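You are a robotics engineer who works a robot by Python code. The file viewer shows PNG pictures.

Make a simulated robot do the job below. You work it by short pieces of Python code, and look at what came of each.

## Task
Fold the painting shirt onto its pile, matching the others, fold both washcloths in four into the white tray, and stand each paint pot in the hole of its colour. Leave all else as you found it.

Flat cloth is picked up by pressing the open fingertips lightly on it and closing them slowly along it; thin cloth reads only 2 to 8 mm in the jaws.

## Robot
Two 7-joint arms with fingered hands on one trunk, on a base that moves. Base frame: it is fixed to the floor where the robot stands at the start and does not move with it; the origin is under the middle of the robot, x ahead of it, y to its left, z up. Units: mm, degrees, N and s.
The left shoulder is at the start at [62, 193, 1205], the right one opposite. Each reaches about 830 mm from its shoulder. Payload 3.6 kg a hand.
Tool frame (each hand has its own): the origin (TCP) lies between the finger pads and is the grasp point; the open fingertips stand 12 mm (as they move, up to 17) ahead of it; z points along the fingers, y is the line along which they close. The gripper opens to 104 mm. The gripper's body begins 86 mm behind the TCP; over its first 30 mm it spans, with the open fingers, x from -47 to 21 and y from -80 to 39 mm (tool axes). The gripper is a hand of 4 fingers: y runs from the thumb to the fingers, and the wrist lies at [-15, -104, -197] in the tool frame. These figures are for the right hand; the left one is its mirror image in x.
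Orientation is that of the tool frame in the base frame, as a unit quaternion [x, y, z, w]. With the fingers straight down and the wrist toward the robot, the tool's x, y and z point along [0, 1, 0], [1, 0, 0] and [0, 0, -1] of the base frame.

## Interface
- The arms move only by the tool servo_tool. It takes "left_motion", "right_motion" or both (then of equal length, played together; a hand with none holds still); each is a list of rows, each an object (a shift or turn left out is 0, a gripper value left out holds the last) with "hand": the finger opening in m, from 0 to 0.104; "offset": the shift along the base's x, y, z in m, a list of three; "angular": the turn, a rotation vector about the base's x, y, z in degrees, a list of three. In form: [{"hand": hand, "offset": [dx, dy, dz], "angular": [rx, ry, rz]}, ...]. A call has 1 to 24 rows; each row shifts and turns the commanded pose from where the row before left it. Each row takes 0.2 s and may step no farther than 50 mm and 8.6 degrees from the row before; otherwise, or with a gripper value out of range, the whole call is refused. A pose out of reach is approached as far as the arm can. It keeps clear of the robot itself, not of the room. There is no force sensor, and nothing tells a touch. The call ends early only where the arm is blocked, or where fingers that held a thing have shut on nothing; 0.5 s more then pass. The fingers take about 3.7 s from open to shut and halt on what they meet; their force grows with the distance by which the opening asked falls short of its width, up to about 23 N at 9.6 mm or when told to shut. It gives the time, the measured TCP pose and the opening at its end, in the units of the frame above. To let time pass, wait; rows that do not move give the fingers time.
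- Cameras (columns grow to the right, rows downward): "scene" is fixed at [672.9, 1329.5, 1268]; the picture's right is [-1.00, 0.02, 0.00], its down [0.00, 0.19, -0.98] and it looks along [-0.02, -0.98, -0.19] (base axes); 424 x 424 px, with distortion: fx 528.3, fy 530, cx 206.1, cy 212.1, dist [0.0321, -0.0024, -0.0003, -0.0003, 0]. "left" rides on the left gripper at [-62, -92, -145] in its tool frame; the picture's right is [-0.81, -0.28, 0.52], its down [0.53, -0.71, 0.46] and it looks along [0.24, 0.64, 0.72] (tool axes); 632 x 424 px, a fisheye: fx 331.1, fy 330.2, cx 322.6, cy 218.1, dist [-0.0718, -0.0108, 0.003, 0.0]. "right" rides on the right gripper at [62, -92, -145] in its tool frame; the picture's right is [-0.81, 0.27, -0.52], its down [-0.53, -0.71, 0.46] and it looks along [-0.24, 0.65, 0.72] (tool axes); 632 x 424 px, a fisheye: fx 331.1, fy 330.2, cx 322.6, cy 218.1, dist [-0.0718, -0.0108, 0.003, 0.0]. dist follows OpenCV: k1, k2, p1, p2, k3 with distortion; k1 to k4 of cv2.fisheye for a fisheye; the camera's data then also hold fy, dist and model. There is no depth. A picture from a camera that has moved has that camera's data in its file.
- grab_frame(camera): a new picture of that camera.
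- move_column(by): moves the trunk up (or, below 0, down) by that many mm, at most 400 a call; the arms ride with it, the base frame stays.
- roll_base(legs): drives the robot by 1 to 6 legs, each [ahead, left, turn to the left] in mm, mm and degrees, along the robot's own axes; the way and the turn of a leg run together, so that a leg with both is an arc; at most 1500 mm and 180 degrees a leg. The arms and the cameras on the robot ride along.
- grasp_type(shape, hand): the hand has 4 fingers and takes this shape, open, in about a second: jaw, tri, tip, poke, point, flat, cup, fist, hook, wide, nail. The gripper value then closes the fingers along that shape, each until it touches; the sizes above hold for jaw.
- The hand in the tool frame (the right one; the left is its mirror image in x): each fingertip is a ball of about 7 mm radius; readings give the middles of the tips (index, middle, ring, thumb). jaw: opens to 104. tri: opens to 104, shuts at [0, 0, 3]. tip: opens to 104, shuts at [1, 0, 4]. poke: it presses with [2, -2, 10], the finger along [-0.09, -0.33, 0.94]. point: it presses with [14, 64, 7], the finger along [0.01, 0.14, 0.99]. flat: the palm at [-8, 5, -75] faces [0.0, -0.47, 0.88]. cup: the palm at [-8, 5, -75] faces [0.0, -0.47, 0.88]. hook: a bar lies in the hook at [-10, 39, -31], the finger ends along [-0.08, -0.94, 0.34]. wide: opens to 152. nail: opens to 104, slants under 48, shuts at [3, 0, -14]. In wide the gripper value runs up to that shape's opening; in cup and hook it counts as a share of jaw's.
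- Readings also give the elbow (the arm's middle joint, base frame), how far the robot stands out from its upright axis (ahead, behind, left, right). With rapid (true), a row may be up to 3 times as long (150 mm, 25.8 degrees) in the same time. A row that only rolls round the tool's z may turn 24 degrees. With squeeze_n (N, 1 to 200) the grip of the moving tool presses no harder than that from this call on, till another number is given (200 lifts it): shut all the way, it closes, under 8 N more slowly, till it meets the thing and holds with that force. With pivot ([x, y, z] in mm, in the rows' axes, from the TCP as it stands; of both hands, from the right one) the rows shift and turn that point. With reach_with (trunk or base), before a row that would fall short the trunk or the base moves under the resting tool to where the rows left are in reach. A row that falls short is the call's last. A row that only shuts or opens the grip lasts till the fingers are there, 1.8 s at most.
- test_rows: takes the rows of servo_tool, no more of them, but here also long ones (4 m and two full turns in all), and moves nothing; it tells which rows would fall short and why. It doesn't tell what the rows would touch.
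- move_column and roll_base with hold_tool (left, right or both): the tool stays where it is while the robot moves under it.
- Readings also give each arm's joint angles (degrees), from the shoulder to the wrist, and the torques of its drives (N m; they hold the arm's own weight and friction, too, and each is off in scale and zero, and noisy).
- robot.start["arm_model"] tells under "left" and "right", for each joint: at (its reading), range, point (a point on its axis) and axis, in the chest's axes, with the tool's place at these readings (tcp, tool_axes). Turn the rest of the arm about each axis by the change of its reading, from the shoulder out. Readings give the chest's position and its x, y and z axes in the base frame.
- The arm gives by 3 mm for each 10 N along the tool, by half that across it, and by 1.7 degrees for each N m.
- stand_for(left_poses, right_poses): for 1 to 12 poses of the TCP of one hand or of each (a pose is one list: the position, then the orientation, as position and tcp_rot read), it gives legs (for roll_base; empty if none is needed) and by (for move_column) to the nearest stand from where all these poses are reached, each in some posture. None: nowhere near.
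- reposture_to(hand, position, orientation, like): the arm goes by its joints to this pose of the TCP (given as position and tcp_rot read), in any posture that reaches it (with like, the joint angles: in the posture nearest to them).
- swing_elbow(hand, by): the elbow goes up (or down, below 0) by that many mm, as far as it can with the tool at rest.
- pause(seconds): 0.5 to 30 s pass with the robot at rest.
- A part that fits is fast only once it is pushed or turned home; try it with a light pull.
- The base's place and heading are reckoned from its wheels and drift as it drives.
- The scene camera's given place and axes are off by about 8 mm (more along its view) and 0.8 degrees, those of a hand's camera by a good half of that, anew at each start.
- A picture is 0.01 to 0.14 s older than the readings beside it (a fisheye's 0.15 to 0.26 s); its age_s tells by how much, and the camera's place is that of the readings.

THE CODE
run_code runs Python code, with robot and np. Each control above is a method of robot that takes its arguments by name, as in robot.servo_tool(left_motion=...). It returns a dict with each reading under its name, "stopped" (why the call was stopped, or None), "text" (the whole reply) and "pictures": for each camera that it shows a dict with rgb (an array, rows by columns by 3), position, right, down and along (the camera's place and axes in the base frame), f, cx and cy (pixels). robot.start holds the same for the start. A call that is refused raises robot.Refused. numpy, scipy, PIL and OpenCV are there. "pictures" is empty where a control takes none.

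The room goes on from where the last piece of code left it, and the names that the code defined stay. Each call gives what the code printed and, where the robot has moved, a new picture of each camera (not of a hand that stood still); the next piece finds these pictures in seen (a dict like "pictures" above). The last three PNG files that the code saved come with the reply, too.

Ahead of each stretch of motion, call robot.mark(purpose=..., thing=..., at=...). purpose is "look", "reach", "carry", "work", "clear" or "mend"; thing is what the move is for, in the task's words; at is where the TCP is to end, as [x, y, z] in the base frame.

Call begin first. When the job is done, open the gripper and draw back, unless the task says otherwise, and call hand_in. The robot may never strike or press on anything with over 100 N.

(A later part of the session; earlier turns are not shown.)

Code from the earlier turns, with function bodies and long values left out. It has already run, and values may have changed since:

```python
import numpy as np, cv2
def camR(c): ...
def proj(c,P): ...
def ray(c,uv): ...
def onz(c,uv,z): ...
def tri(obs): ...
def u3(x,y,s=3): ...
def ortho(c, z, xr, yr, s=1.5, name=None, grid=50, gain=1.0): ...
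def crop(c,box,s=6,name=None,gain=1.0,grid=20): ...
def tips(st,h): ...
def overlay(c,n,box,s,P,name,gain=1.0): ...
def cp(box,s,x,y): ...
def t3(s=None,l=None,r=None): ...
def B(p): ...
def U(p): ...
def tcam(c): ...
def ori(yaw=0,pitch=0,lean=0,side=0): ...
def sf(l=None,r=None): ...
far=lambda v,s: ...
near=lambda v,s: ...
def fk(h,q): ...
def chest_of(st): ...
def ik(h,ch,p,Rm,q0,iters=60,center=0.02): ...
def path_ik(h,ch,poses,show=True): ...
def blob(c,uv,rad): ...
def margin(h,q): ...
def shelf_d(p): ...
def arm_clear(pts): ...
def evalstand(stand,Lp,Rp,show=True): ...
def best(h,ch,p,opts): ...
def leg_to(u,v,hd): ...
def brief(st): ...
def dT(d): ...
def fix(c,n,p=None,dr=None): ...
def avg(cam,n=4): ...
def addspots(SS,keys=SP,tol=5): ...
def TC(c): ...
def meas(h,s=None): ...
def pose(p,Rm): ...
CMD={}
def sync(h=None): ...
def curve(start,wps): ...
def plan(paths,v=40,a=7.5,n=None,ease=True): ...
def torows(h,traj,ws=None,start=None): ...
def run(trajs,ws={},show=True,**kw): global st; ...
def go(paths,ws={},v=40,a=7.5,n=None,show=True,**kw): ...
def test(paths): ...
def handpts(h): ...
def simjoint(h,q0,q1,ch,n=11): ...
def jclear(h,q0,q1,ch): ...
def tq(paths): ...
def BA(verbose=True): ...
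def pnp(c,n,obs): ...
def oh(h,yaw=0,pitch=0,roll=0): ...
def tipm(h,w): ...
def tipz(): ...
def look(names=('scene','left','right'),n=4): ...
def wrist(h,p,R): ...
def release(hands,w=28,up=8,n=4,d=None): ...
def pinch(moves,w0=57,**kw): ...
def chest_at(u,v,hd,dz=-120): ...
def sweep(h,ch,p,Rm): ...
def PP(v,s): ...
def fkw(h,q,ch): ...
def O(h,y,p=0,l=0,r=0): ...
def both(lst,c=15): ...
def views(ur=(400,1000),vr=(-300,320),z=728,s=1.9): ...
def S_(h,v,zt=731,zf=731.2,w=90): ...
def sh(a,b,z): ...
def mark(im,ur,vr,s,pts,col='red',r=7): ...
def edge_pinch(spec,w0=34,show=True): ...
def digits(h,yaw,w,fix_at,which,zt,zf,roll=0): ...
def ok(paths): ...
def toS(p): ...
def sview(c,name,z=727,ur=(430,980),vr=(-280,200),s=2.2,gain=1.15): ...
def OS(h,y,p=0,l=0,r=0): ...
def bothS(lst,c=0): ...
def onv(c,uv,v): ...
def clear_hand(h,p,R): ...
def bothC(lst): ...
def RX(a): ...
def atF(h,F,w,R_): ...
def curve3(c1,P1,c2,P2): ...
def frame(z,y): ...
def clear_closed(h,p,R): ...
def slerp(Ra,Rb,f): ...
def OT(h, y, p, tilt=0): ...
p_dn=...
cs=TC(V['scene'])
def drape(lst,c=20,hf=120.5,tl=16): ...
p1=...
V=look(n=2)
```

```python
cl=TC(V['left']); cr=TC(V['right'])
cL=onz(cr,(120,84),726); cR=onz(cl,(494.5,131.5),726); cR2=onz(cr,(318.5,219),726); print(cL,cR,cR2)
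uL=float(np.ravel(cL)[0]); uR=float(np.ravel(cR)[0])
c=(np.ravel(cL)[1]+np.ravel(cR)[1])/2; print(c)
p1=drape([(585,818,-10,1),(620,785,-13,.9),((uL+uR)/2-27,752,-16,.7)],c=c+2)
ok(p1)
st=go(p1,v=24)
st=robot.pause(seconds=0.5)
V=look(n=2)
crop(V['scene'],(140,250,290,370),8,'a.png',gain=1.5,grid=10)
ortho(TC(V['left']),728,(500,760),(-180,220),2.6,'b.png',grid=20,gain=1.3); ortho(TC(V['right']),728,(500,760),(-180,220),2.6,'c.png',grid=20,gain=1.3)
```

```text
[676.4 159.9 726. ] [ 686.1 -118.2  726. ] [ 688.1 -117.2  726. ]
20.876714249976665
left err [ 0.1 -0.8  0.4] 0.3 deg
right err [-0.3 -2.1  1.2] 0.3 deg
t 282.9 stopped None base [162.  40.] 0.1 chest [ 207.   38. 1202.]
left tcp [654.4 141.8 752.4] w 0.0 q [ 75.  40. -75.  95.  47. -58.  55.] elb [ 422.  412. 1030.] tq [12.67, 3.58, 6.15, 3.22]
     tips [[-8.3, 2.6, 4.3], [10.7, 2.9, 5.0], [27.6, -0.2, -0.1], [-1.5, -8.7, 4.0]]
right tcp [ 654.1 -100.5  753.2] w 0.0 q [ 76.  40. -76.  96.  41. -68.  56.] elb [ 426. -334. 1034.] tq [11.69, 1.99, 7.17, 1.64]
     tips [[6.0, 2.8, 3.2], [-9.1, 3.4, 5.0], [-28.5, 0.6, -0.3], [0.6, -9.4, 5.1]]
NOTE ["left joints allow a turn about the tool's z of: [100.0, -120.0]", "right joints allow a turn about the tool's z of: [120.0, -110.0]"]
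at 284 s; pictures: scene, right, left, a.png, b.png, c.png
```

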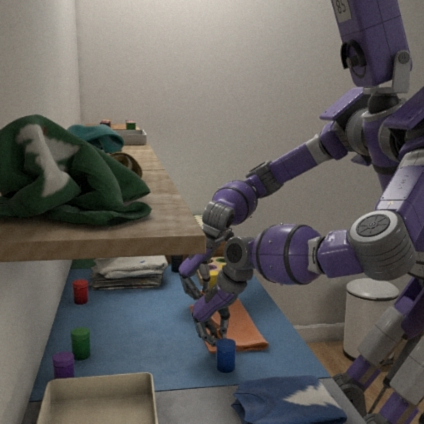

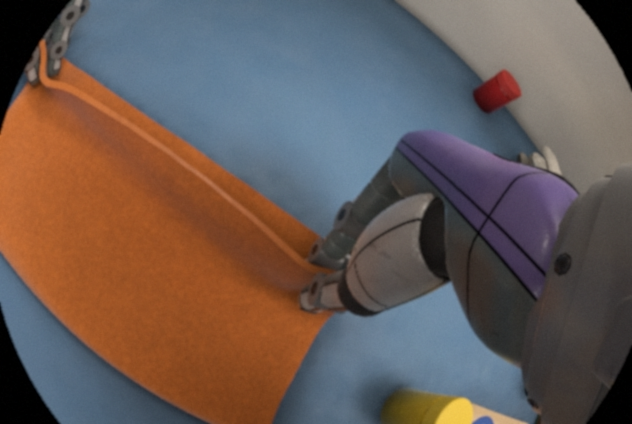

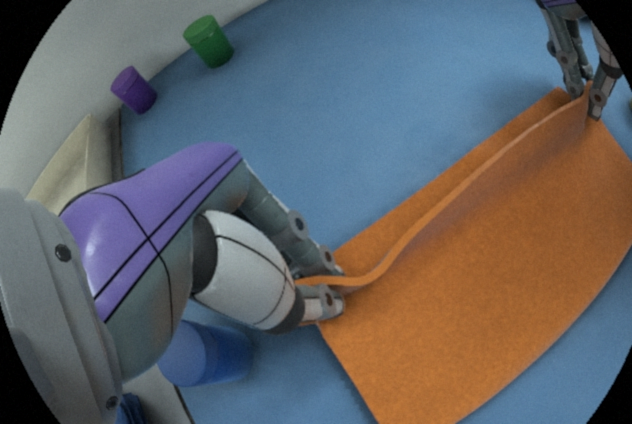

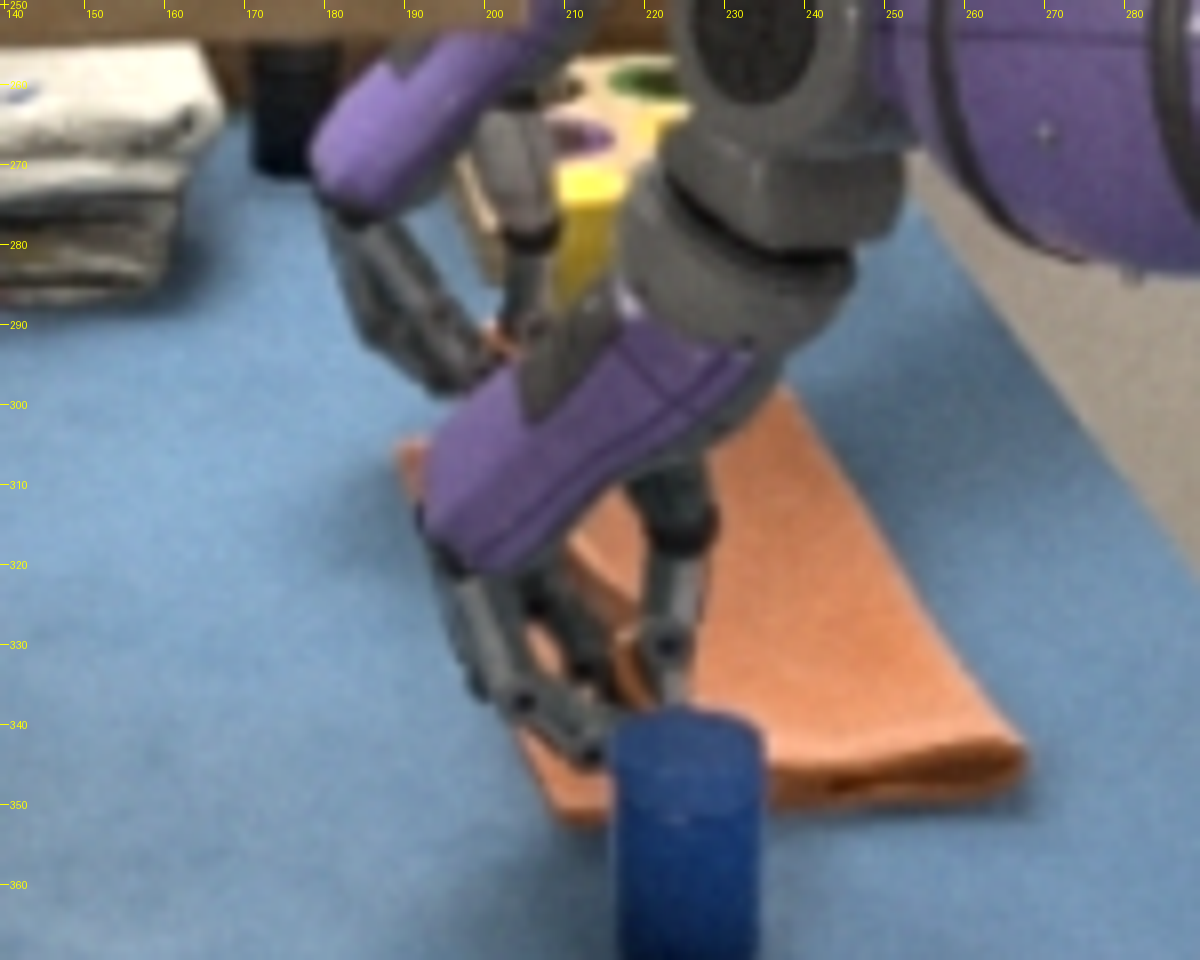

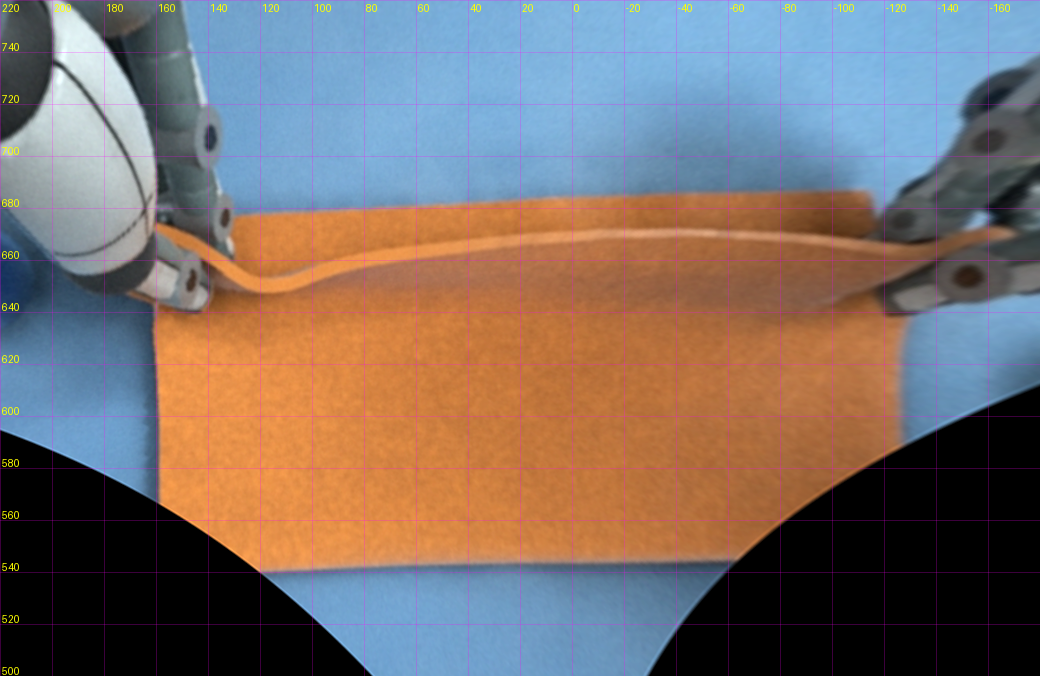

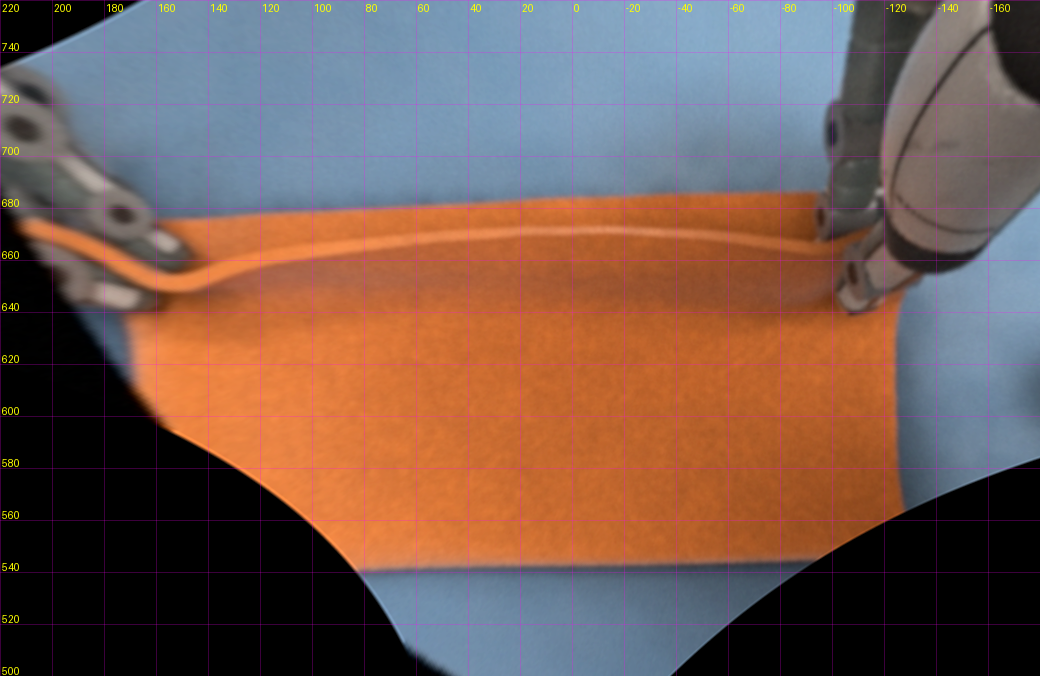

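```python
p1={'left':[(CMD['left'][0]+[0,0,-3],CMD['left'][1])],'right':[(CMD['right'][0]+[6,2,-5],CMD['right'][1])]}
st=go(p1,n=1,show=False)
st=release(['left','right'],24,14,5,d={'left':(9,0,0),'right':(9,0,0)})
robot.mark(purpose='reach',thing='orange washcloth',at=B((612,155,733)).tolist())
paths={'left':[((655,145,795),OT('left',20,-8,4)),((625,152,795),O('left',65,0,0,3)),((612,156,772),O('left',86,4,0,3))],
       'right':[((660,-130,815),O('right',15,-8)),((635,-215,850),O('right',50,0,0,3)),((615,-265,850),O('right',78,4,0,3))]}
ok(paths)
st=go(paths,{'left':36,'right':36},v=36,a=8.3)
st=robot.pause(seconds=0.5)
V=look(n=2)
crop(V['scene'],(140,250,290,370),8,'a.png',gain=1.5,grid=10)
ortho(TC(V['left']),730,(500,760),(-180,220),2.6,'b.png',grid=20,gain=1.3); ortho(TC(V['right']),730,(500,760),(-180,220),2.6,'c.png',grid=20,gain=1.3)
```

```text
left err [ 0.4 -0.7  0.6] 0.3 deg
right err [-0.6 -1.3  0.6] 0.4 deg
t 289.3 stopped None base [162.  40.] 0.1 chest [ 207.   38. 1201.]
left tcp [612.5 154.5 772.6] w 37.0 q [ 81.  50. -85.  95. 101. -41. -60.] elb [ 409.  452. 1069.] tq [12.52, 3.56, 6.63, 2.16]
     tips [[-6.1, 24.3, 3.4], [10.4, 24.7, 3.7], [26.6, 25.4, -0.3], [-0.4, -25.9, 3.4]]
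right tcp [ 614.7 -267.1  850.6] w 35.0 q [ 76.  72. -68.  91. 119. -56. -79.] elb [ 324. -443. 1123.] tq [9.47, 6.44, 7.72, 0.34]
     tips [[6.7, 25.0, 3.5], [-10.9, 25.0, 4.1], [-28.1, 25.6, 0.5], [0.3, -25.8, 2.7]]
NOTE ["left joints allow a turn about the tool's z of: [150.0, -20.0]", "right joints allow a turn about the tool's z of: [40.0, -130.0]"]
at 290 s; pictures: scene, right, left, a.png, b.png, c.png
```

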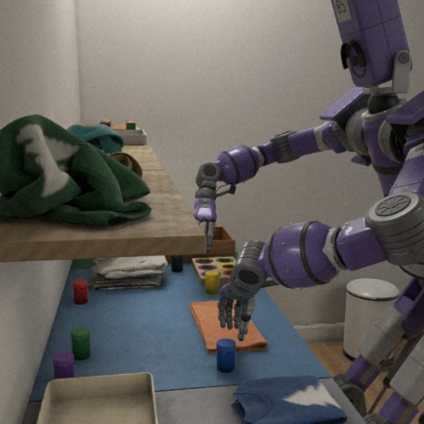

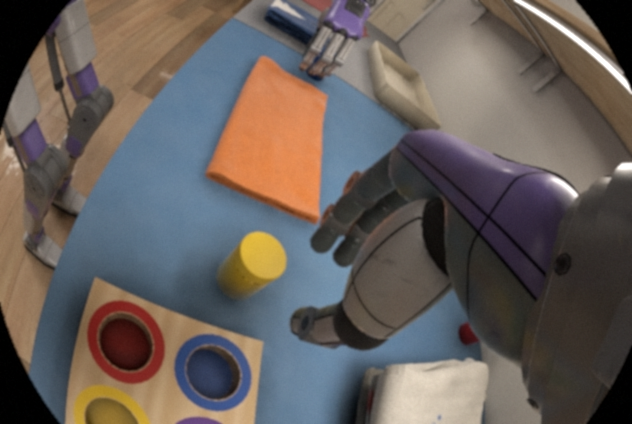

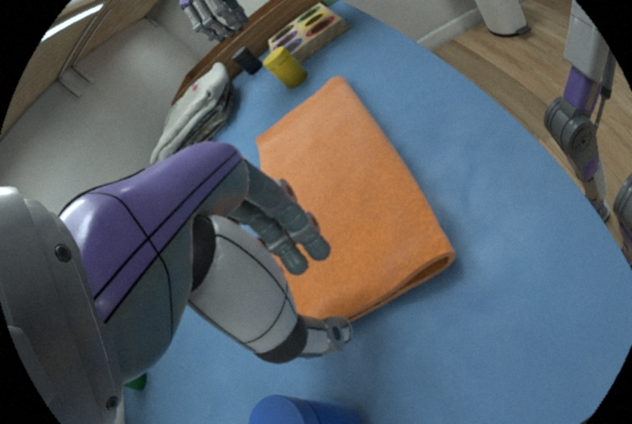

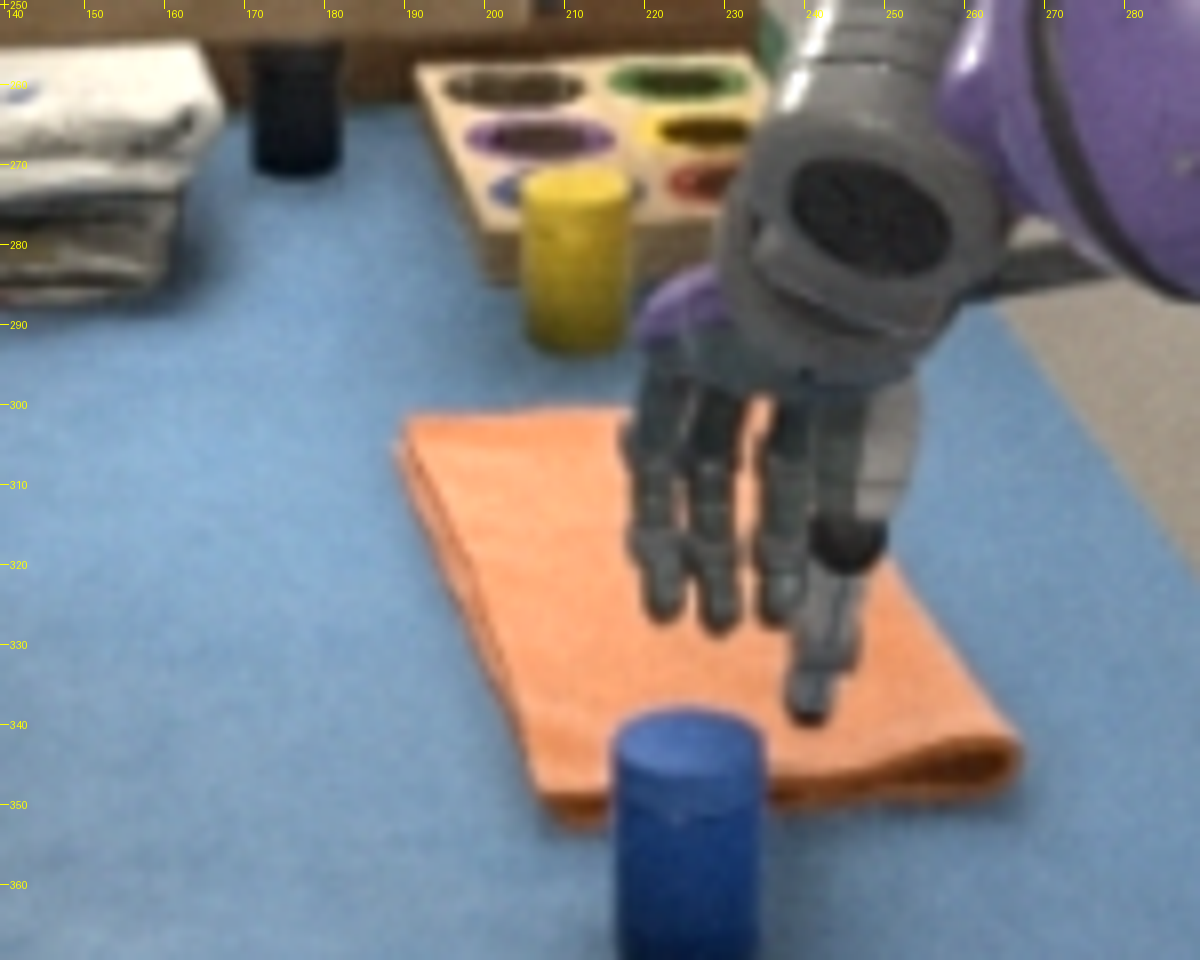

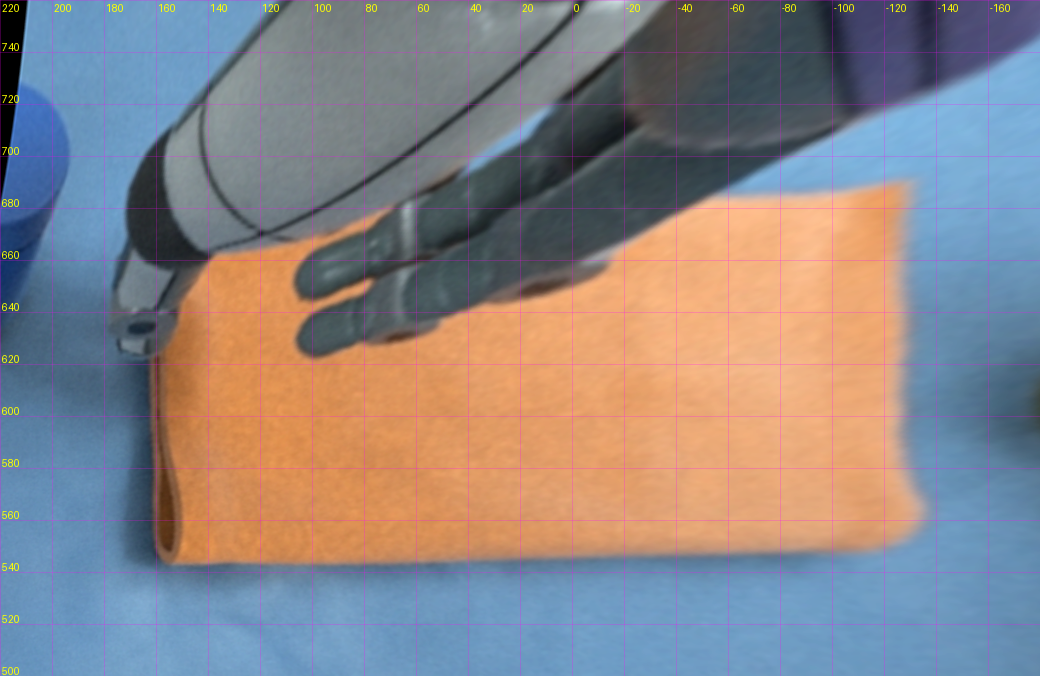

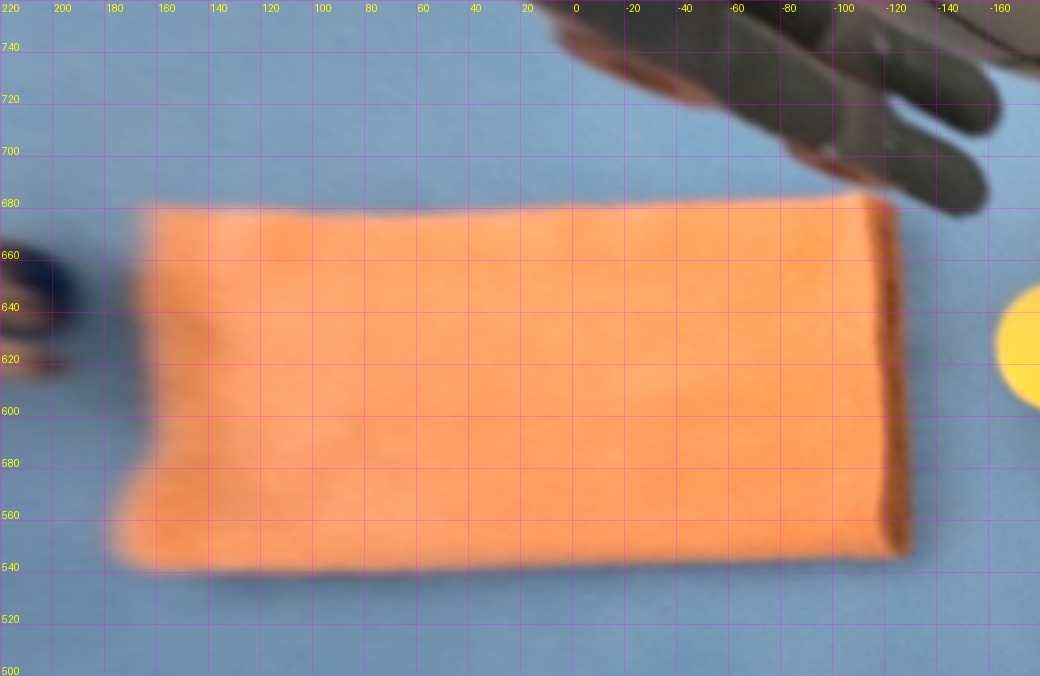

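```python
spec={'left':(-88,(610,135),'f',727.3,733.5)}
G={h:digits(h,s[0],36,s[1],s[2],s[3],s[4],roll=2) for h,s in spec.items()}
paths={h:[(g[0]+[0,0,14],g[1]),g] for h,g in G.items()}
ok(paths)
st=go(paths,v=15,show=False)
tipz()
st=edge_pinch(spec,w0=36)
V=look(('left',),n=1)
crop(V['left'],(240,200,440,370),5,'b.png',gain=1.3)
```

```text
left [735.5 735.9 740.5 728.7] [11.38, 4.53, 4.91, 2.4, 0.37, 0.26, -0.03]
right [848.6 848.8 853.3 846. ] [8.8, 6.64, 7.72, 0.47, 0.88, 0.25, -0.19]
left err [ 0.9 -2.   3.9] 0.4 deg
t 292.7 stopped None base [162.  39.] 0.1 chest [ 206.   38. 1201.]
left tcp [610.4 143.  735.7] w 0.6 q [ 76.  46. -82.  86. 110. -40. -75.] elb [ 408.  435. 1042.] tq [9.29, 5.49, 3.69, 0.97]
     tips [[-6.7, 11.2, 5.4], [10.3, 9.1, 5.1], [27.3, 4.9, 1.8], [1.1, -12.7, 3.6]]
right tcp [ 614.7 -267.5  850.4] w 35.0 q [ 76.  72. -68.  91. 119. -56. -79.] elb [ 325. -443. 1123.] tq [9.13, 6.7, 7.7, 0.66]
     tips [[6.7, 25.0, 3.5], [-10.9, 25.0, 4.1], [-28.1, 25.6, 0.5], [0.3, -25.8, 2.7]]
NOTE ["left joints allow a turn about the tool's z of: [140.0, -20.0]"]
at 293 s; pictures: scene, left, b.png
```

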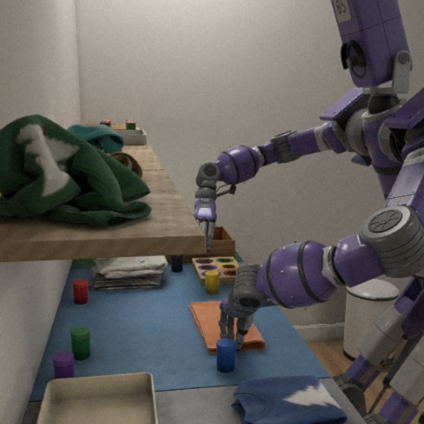

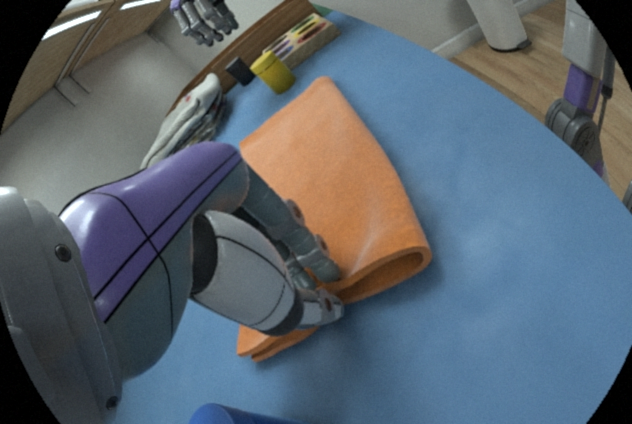

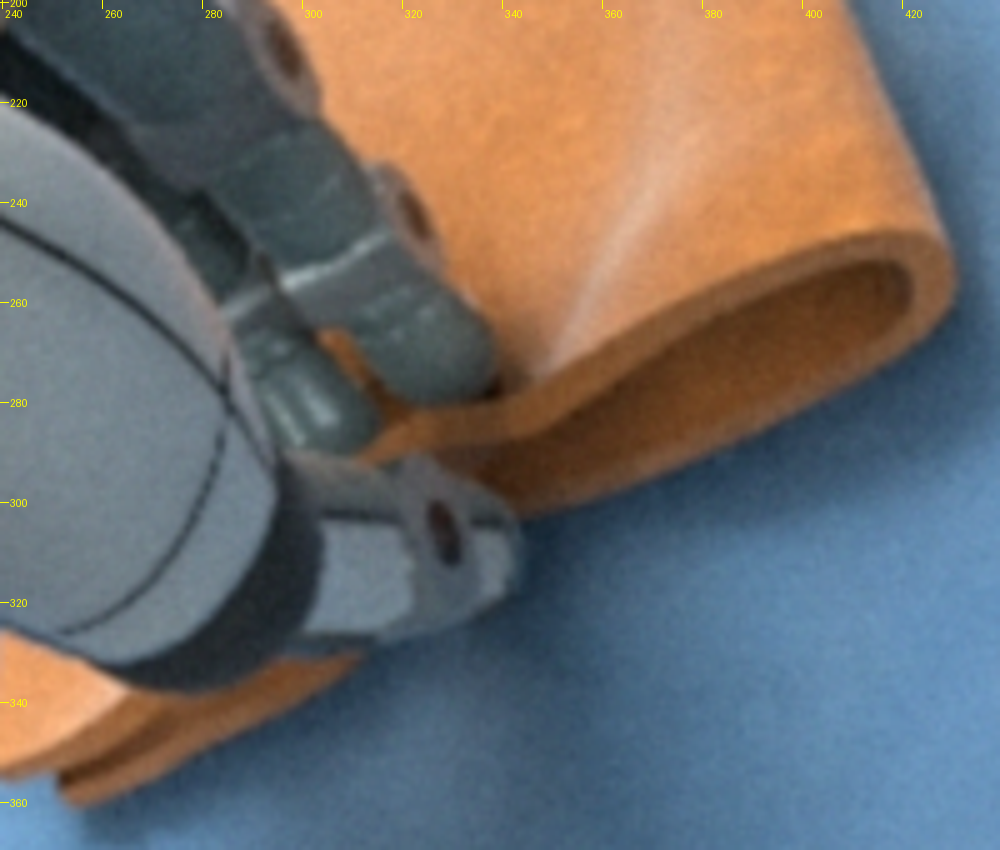

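```python
robot.mark(purpose='work',thing='orange washcloth',at=B((612,-100,750)).tolist())
paths={'left':[((610,138,762),O('left',88,4,0,2))]}
st=go(paths,v=14)
V=look(('left','scene'),n=1)
crop(V['left'],(220,200,450,390),5,'b.png',gain=1.3)
crop(V['scene'],(180,300,280,370),11,'a.png',gain=1.5,grid=10)
```

```text
left err [-0.4 -0.7 -0.2] 0.1 deg
t 294.3 stopped None base [162.  39.] 0.1 chest [ 207.   38. 1202.]
left tcp [609.7 136.5 761.8] w 0.0 q [ 83.  47. -88.  92. 103. -40. -62.] elb [ 421.  438. 1065.] tq [12.26, 2.84, 6.76, 2.11]
     tips [[-5.7, 6.5, 5.5], [11.3, 5.0, 3.6], [27.0, 0.6, 0.8], [1.2, -7.2, 3.9]]
right tcp [ 615.2 -267.4  850.3] w 35.0 q [ 76.  72. -68.  91. 119. -56. -79.] elb [ 325. -443. 1123.] tq [8.97, 6.58, 7.76, 0.71]
     tips [[6.7, 25.0, 3.5], [-10.9, 25.0, 4.1], [-28.1, 25.6, 0.5], [0.3, -25.8, 2.7]]
NOTE ["left joints allow a turn about the tool's z of: [150.0, -20.0]"]
at 294 s; pictures: scene, left, b.png, a.png
```

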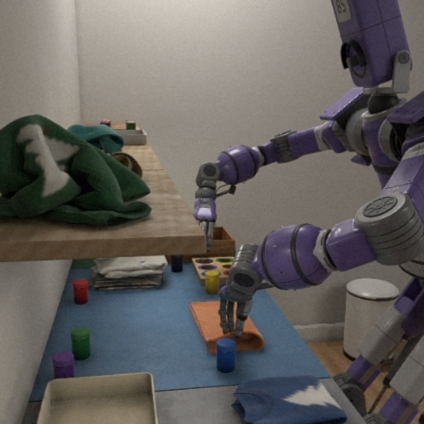

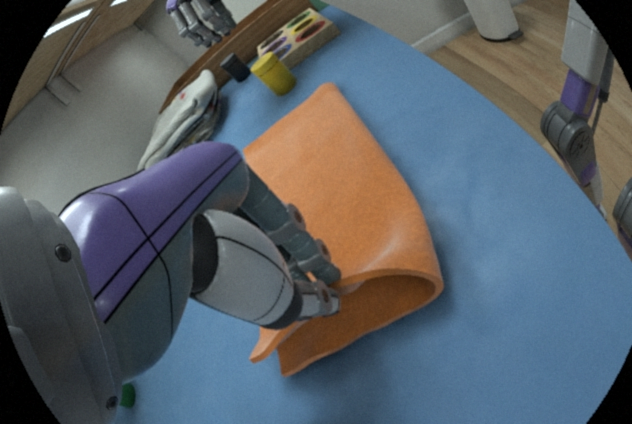

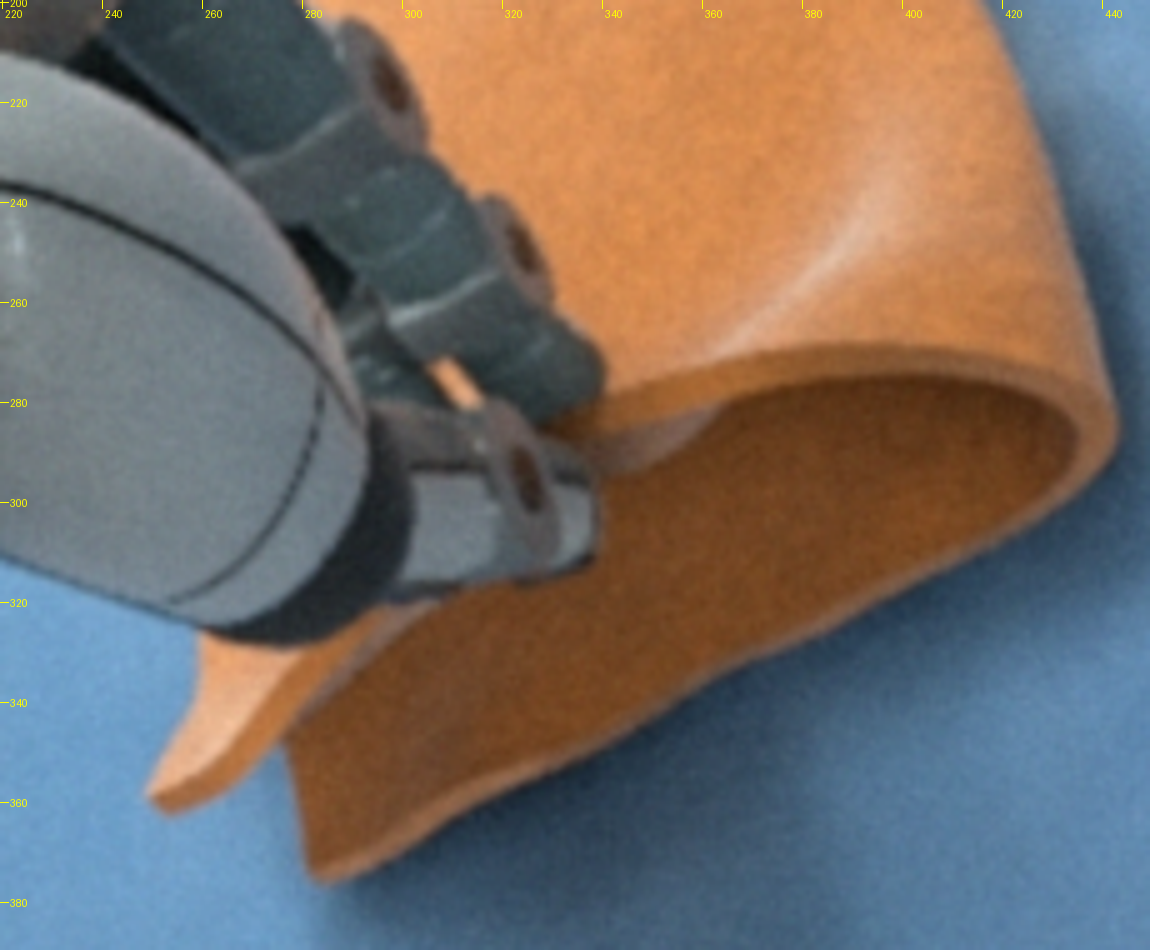

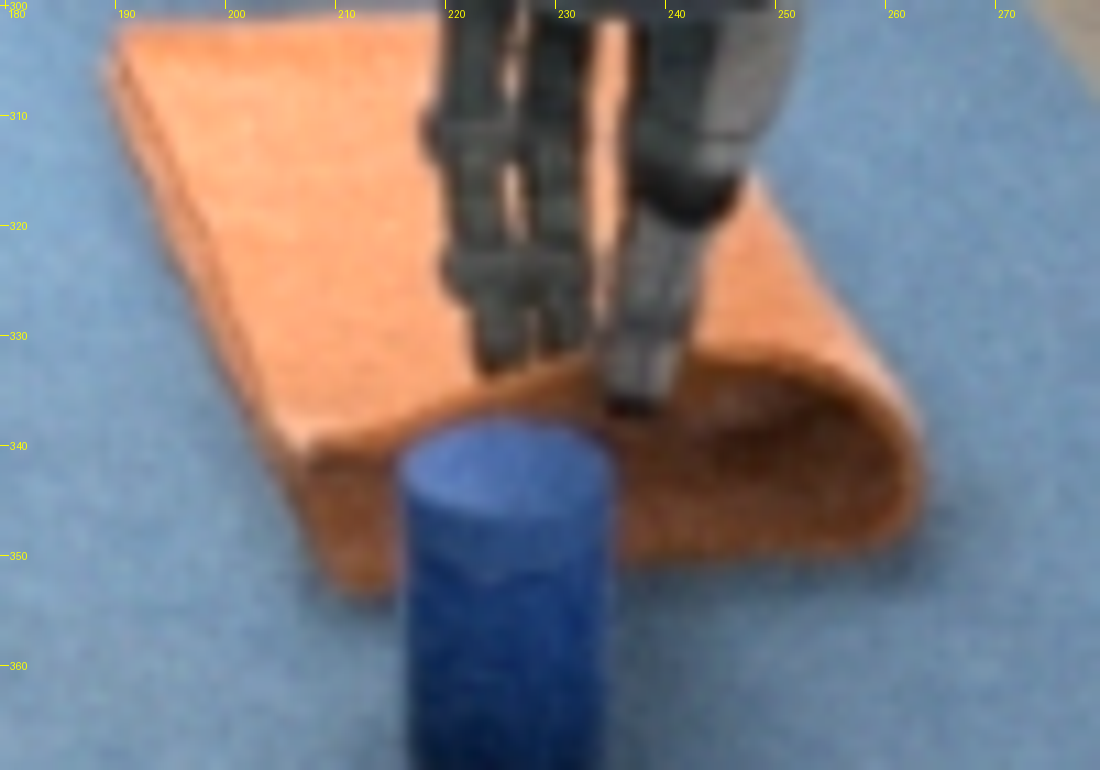

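```python
cl=TC(V['left'])
for p in [(283,376),(310,361),(340,348),(370,332),(400,318)]: print(np.round(onz(cl,p,724),1))
```

```text
[676.9 162.9 724. ]
[652.1 159.9 724. ]
[628.1 159.9 724. ]
[605.7 158.8 724. ]
[585.2 159.7 724. ]
at 294 s; pictures: none, as the robot has not moved
```

```python
robot.mark(purpose='mend',thing='orange washcloth',at=B((610,116,735)).tolist())
def atT(h,T,w,R_): return (np.array(T,float)-R_@np.array([0,-(w+15)/2,3.]),R_)
seq=[((610,150,748),6,0),((610,154,736),8,0),((610,155,733),10,14),((610,155,732),11,24),((610,155,732),10,33),((610,155,731.5),7,37),((610,155,731),3.5,37),((610,155,730.5),3.5,37)]
tr={'left':[atT('left',T_,w,O('left',88,pt,0,2)) for T_,pt,w in seq]}
st=run(tr,{'left':[s[2] for s in seq]},show=False); tipz()
V=look(('left',),n=1)
crop(V['left'],(220,200,450,390),5,'b.png',gain=1.3)
```

```text
left [734.1 734.6 738.6 731.2] [11.65, 3.36, 6.03, 2.33, 0.62, 0.32, -0.08]
right [848.3 848.5 853.  845.7] [9.04, 6.82, 7.87, 0.58, 0.86, 0.24, -0.15]
at 296 s; pictures: scene, left, b.png
```

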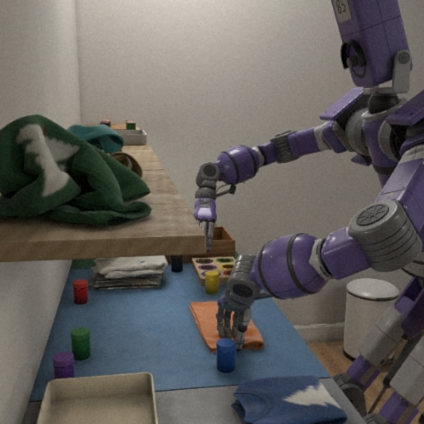

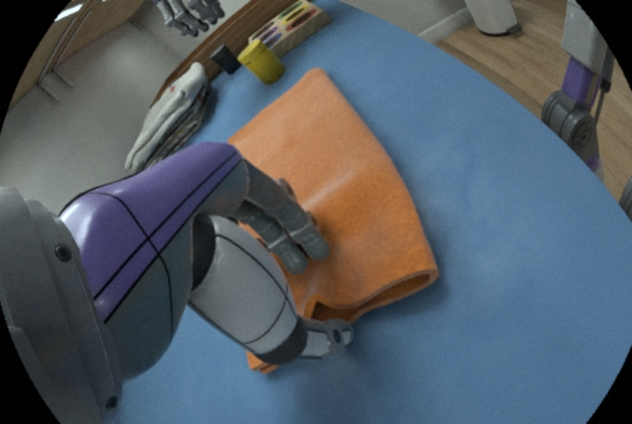

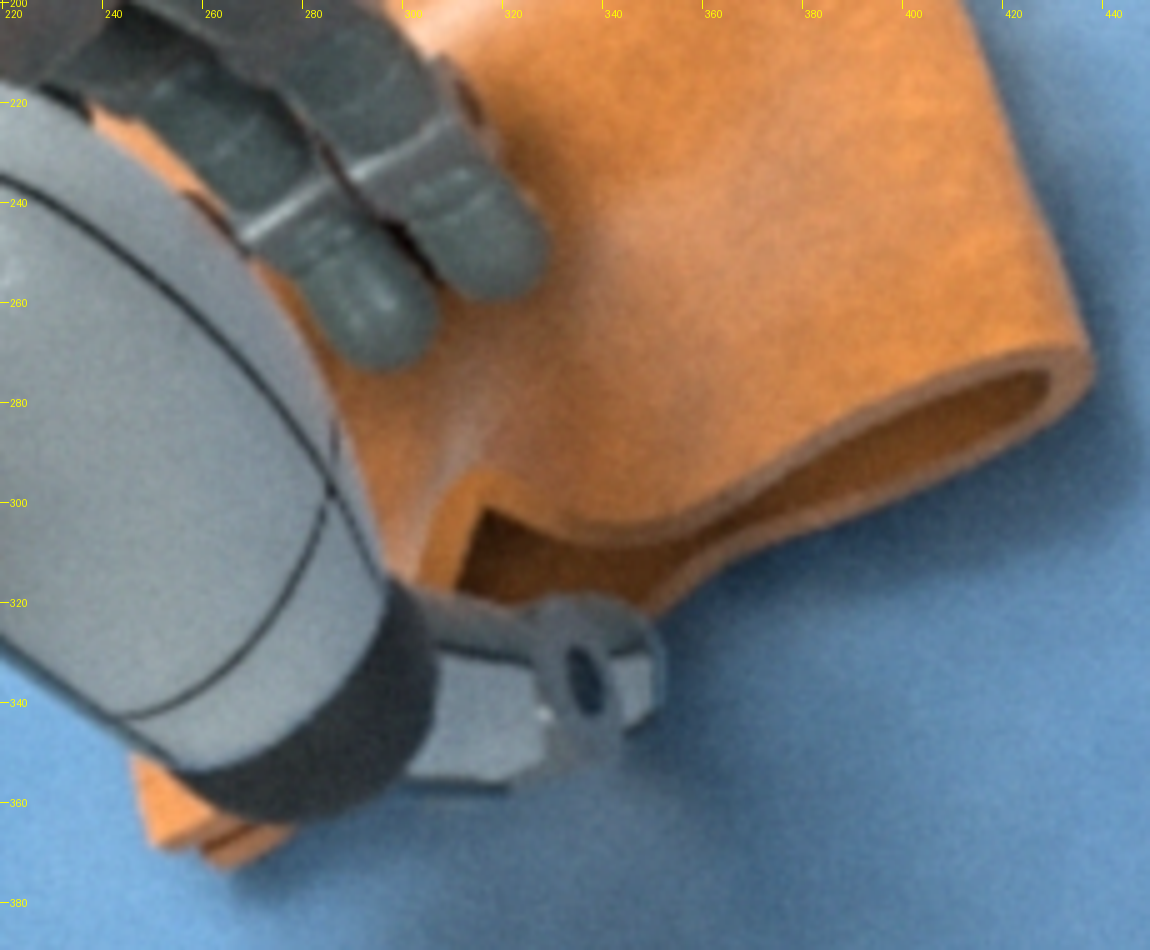

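```python
y=CMD['left'][1][:,1].copy(); y[2]=0
st=pinch({'left':y*8+np.array([0,0,-0.3])},w0=37)
V=look(('left','scene'),n=1)
crop(V['left'],(220,200,450,390),5,'b.png',gain=1.3)
crop(V['scene'],(180,300,280,370),11,'a.png',gain=1.5,grid=10)
```

```text
left err [-0.1 -1.3  1.3] 0.3 deg
t 298.5 stopped None base [162.  39.] 0.1 chest [ 206.   38. 1202.]
left tcp [611.  119.2 736.1] w 10.6 q [ 80.  43. -88.  88. 100. -39. -62.] elb [ 428.  420. 1048.] tq [12.09, 3.33, 5.51, 2.2]
     tips [[-5.6, 11.0, 2.8], [12.0, 10.2, 2.5], [28.4, 8.1, 0.6], [-0.5, -4.8, 1.2]]
right tcp [ 615.  -267.3  850.4] w 35.0 q [ 76.  72. -68.  91. 119. -56. -79.] elb [ 325. -443. 1123.] tq [9.06, 6.74, 7.86, 0.69]
     tips [[6.7, 25.0, 3.5], [-10.9, 25.0, 4.1], [-28.1, 25.6, 0.5], [0.3, -25.8, 2.7]]
NOTE ["left joints allow a turn about the tool's z of: [140.0, -10.0]"]
at 299 s; pictures: scene, left, b.png, a.png
```

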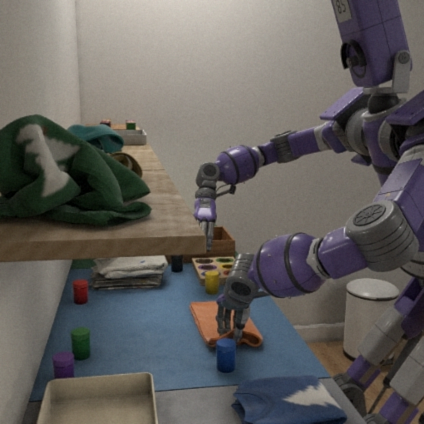

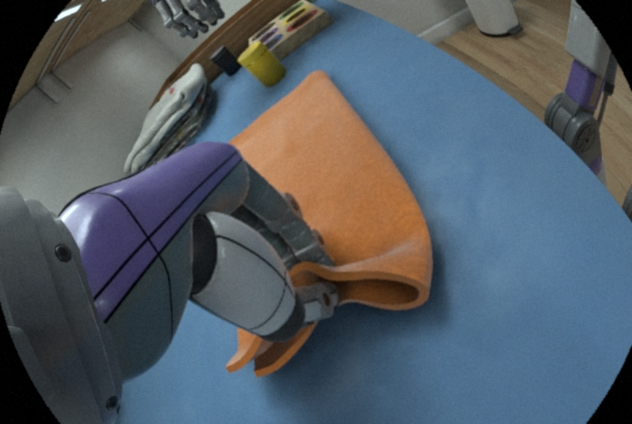

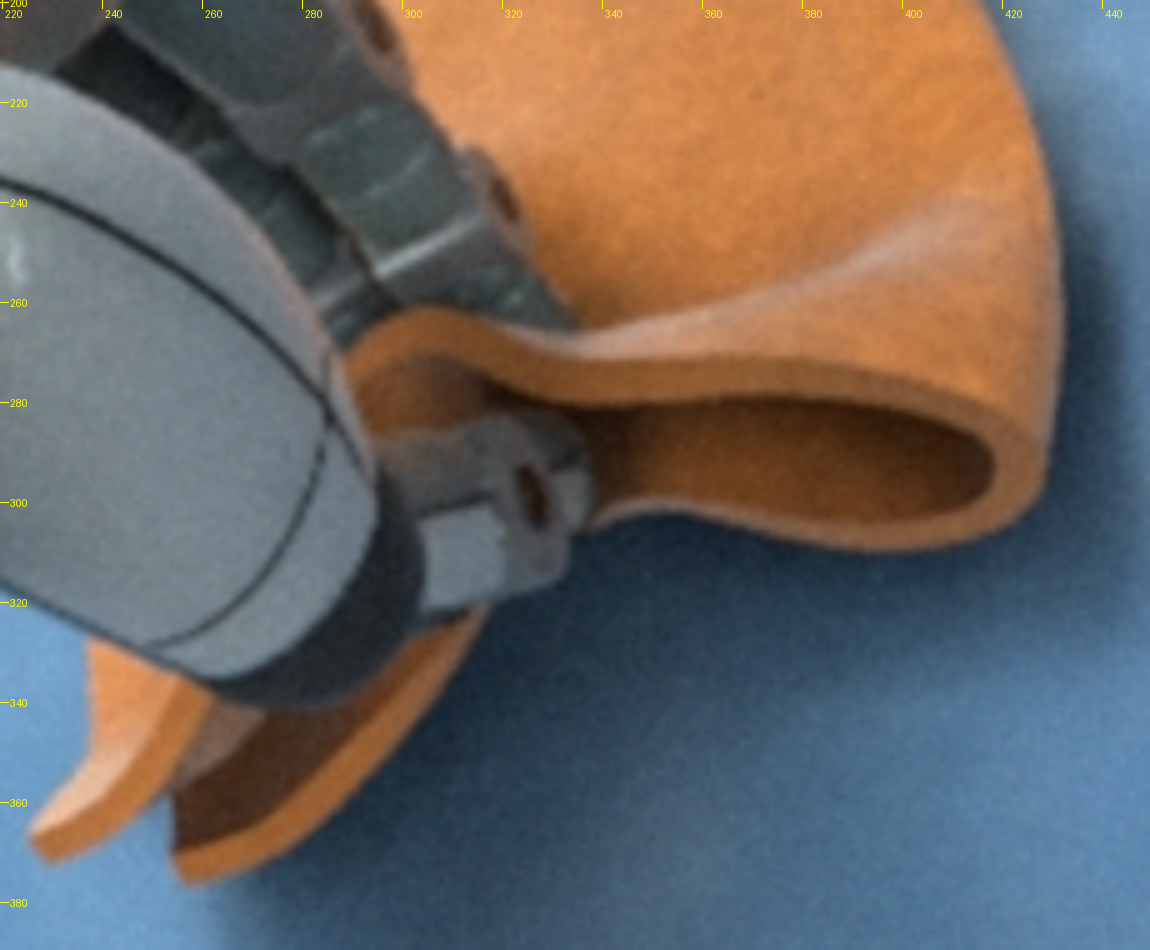

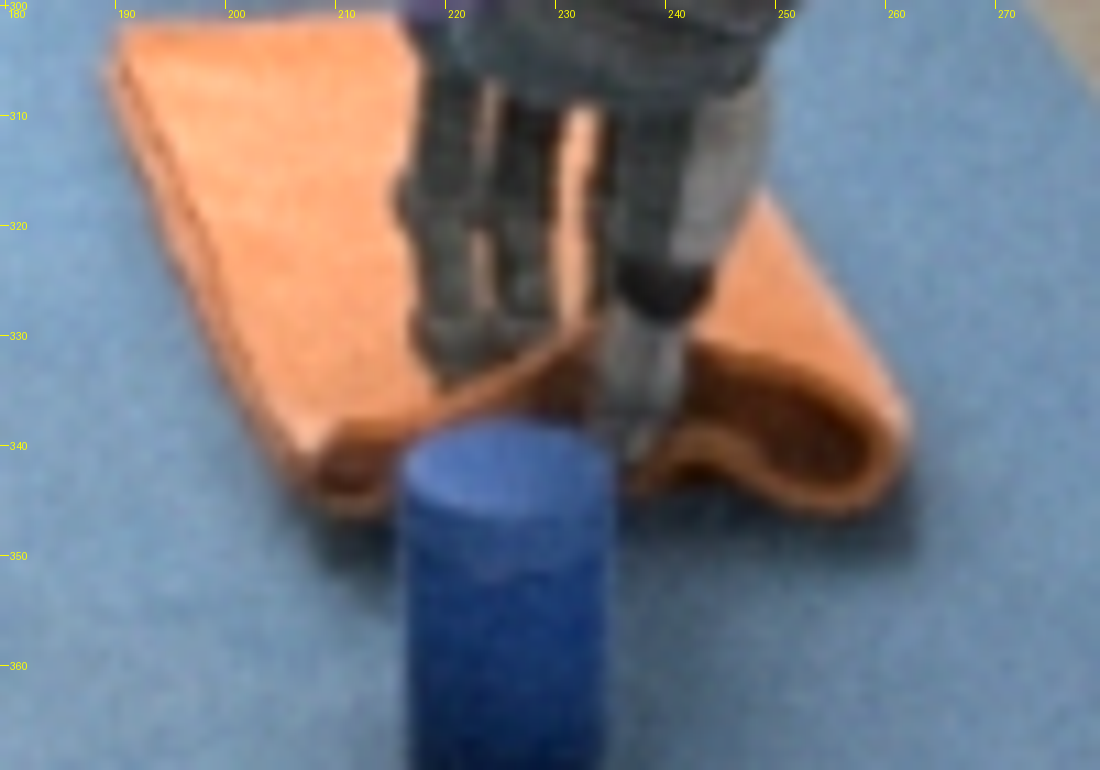

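```python
robot.mark(purpose='work',thing='orange washcloth',at=B((615,-80,760)).tolist())
paths={'left':[((611,108,772),O('left',88,2,0,2)),((612,78,812),O('left',88,-2,0,2))]}
ok(paths)
st=go(paths,v=20)
V=look(n=1)
crop(V['left'],(200,170,480,400),4,'b.png',gain=1.3)
crop(V['scene'],(180,270,290,370),10,'a.png',gain=1.5,grid=10)
```

```text
left err [-0.3 -0.6  0.1] 0.3 deg
t 300.4 stopped None base [162.  39.] 0.1 chest [ 206.   38. 1202.]
left tcp [611.8  76.6 812.1] w 3.4 q [ 93.  40. -92.  99.  87. -45. -36.] elb [ 463.  407. 1091.] tq [13.34, 1.44, 7.04, 1.97]
     tips [[-5.8, 9.9, 4.0], [10.7, 8.0, 3.4], [28.0, 4.3, 1.7], [-1.0, -3.8, 1.3]]
right tcp [ 615.1 -267.3  850.3] w 35.0 q [ 76.  72. -68.  91. 119. -56. -79.] elb [ 325. -443. 1124.] tq [9.06, 7.02, 7.74, 0.57]
     tips [[6.7, 25.0, 3.5], [-10.9, 25.0, 4.1], [-28.1, 25.6, 0.5], [0.3, -25.8, 2.7]]
NOTE ["left joints allow a turn about the tool's z of: [150.0, -180.0]"]
at 300 s; pictures: scene, left, b.png, a.png
```

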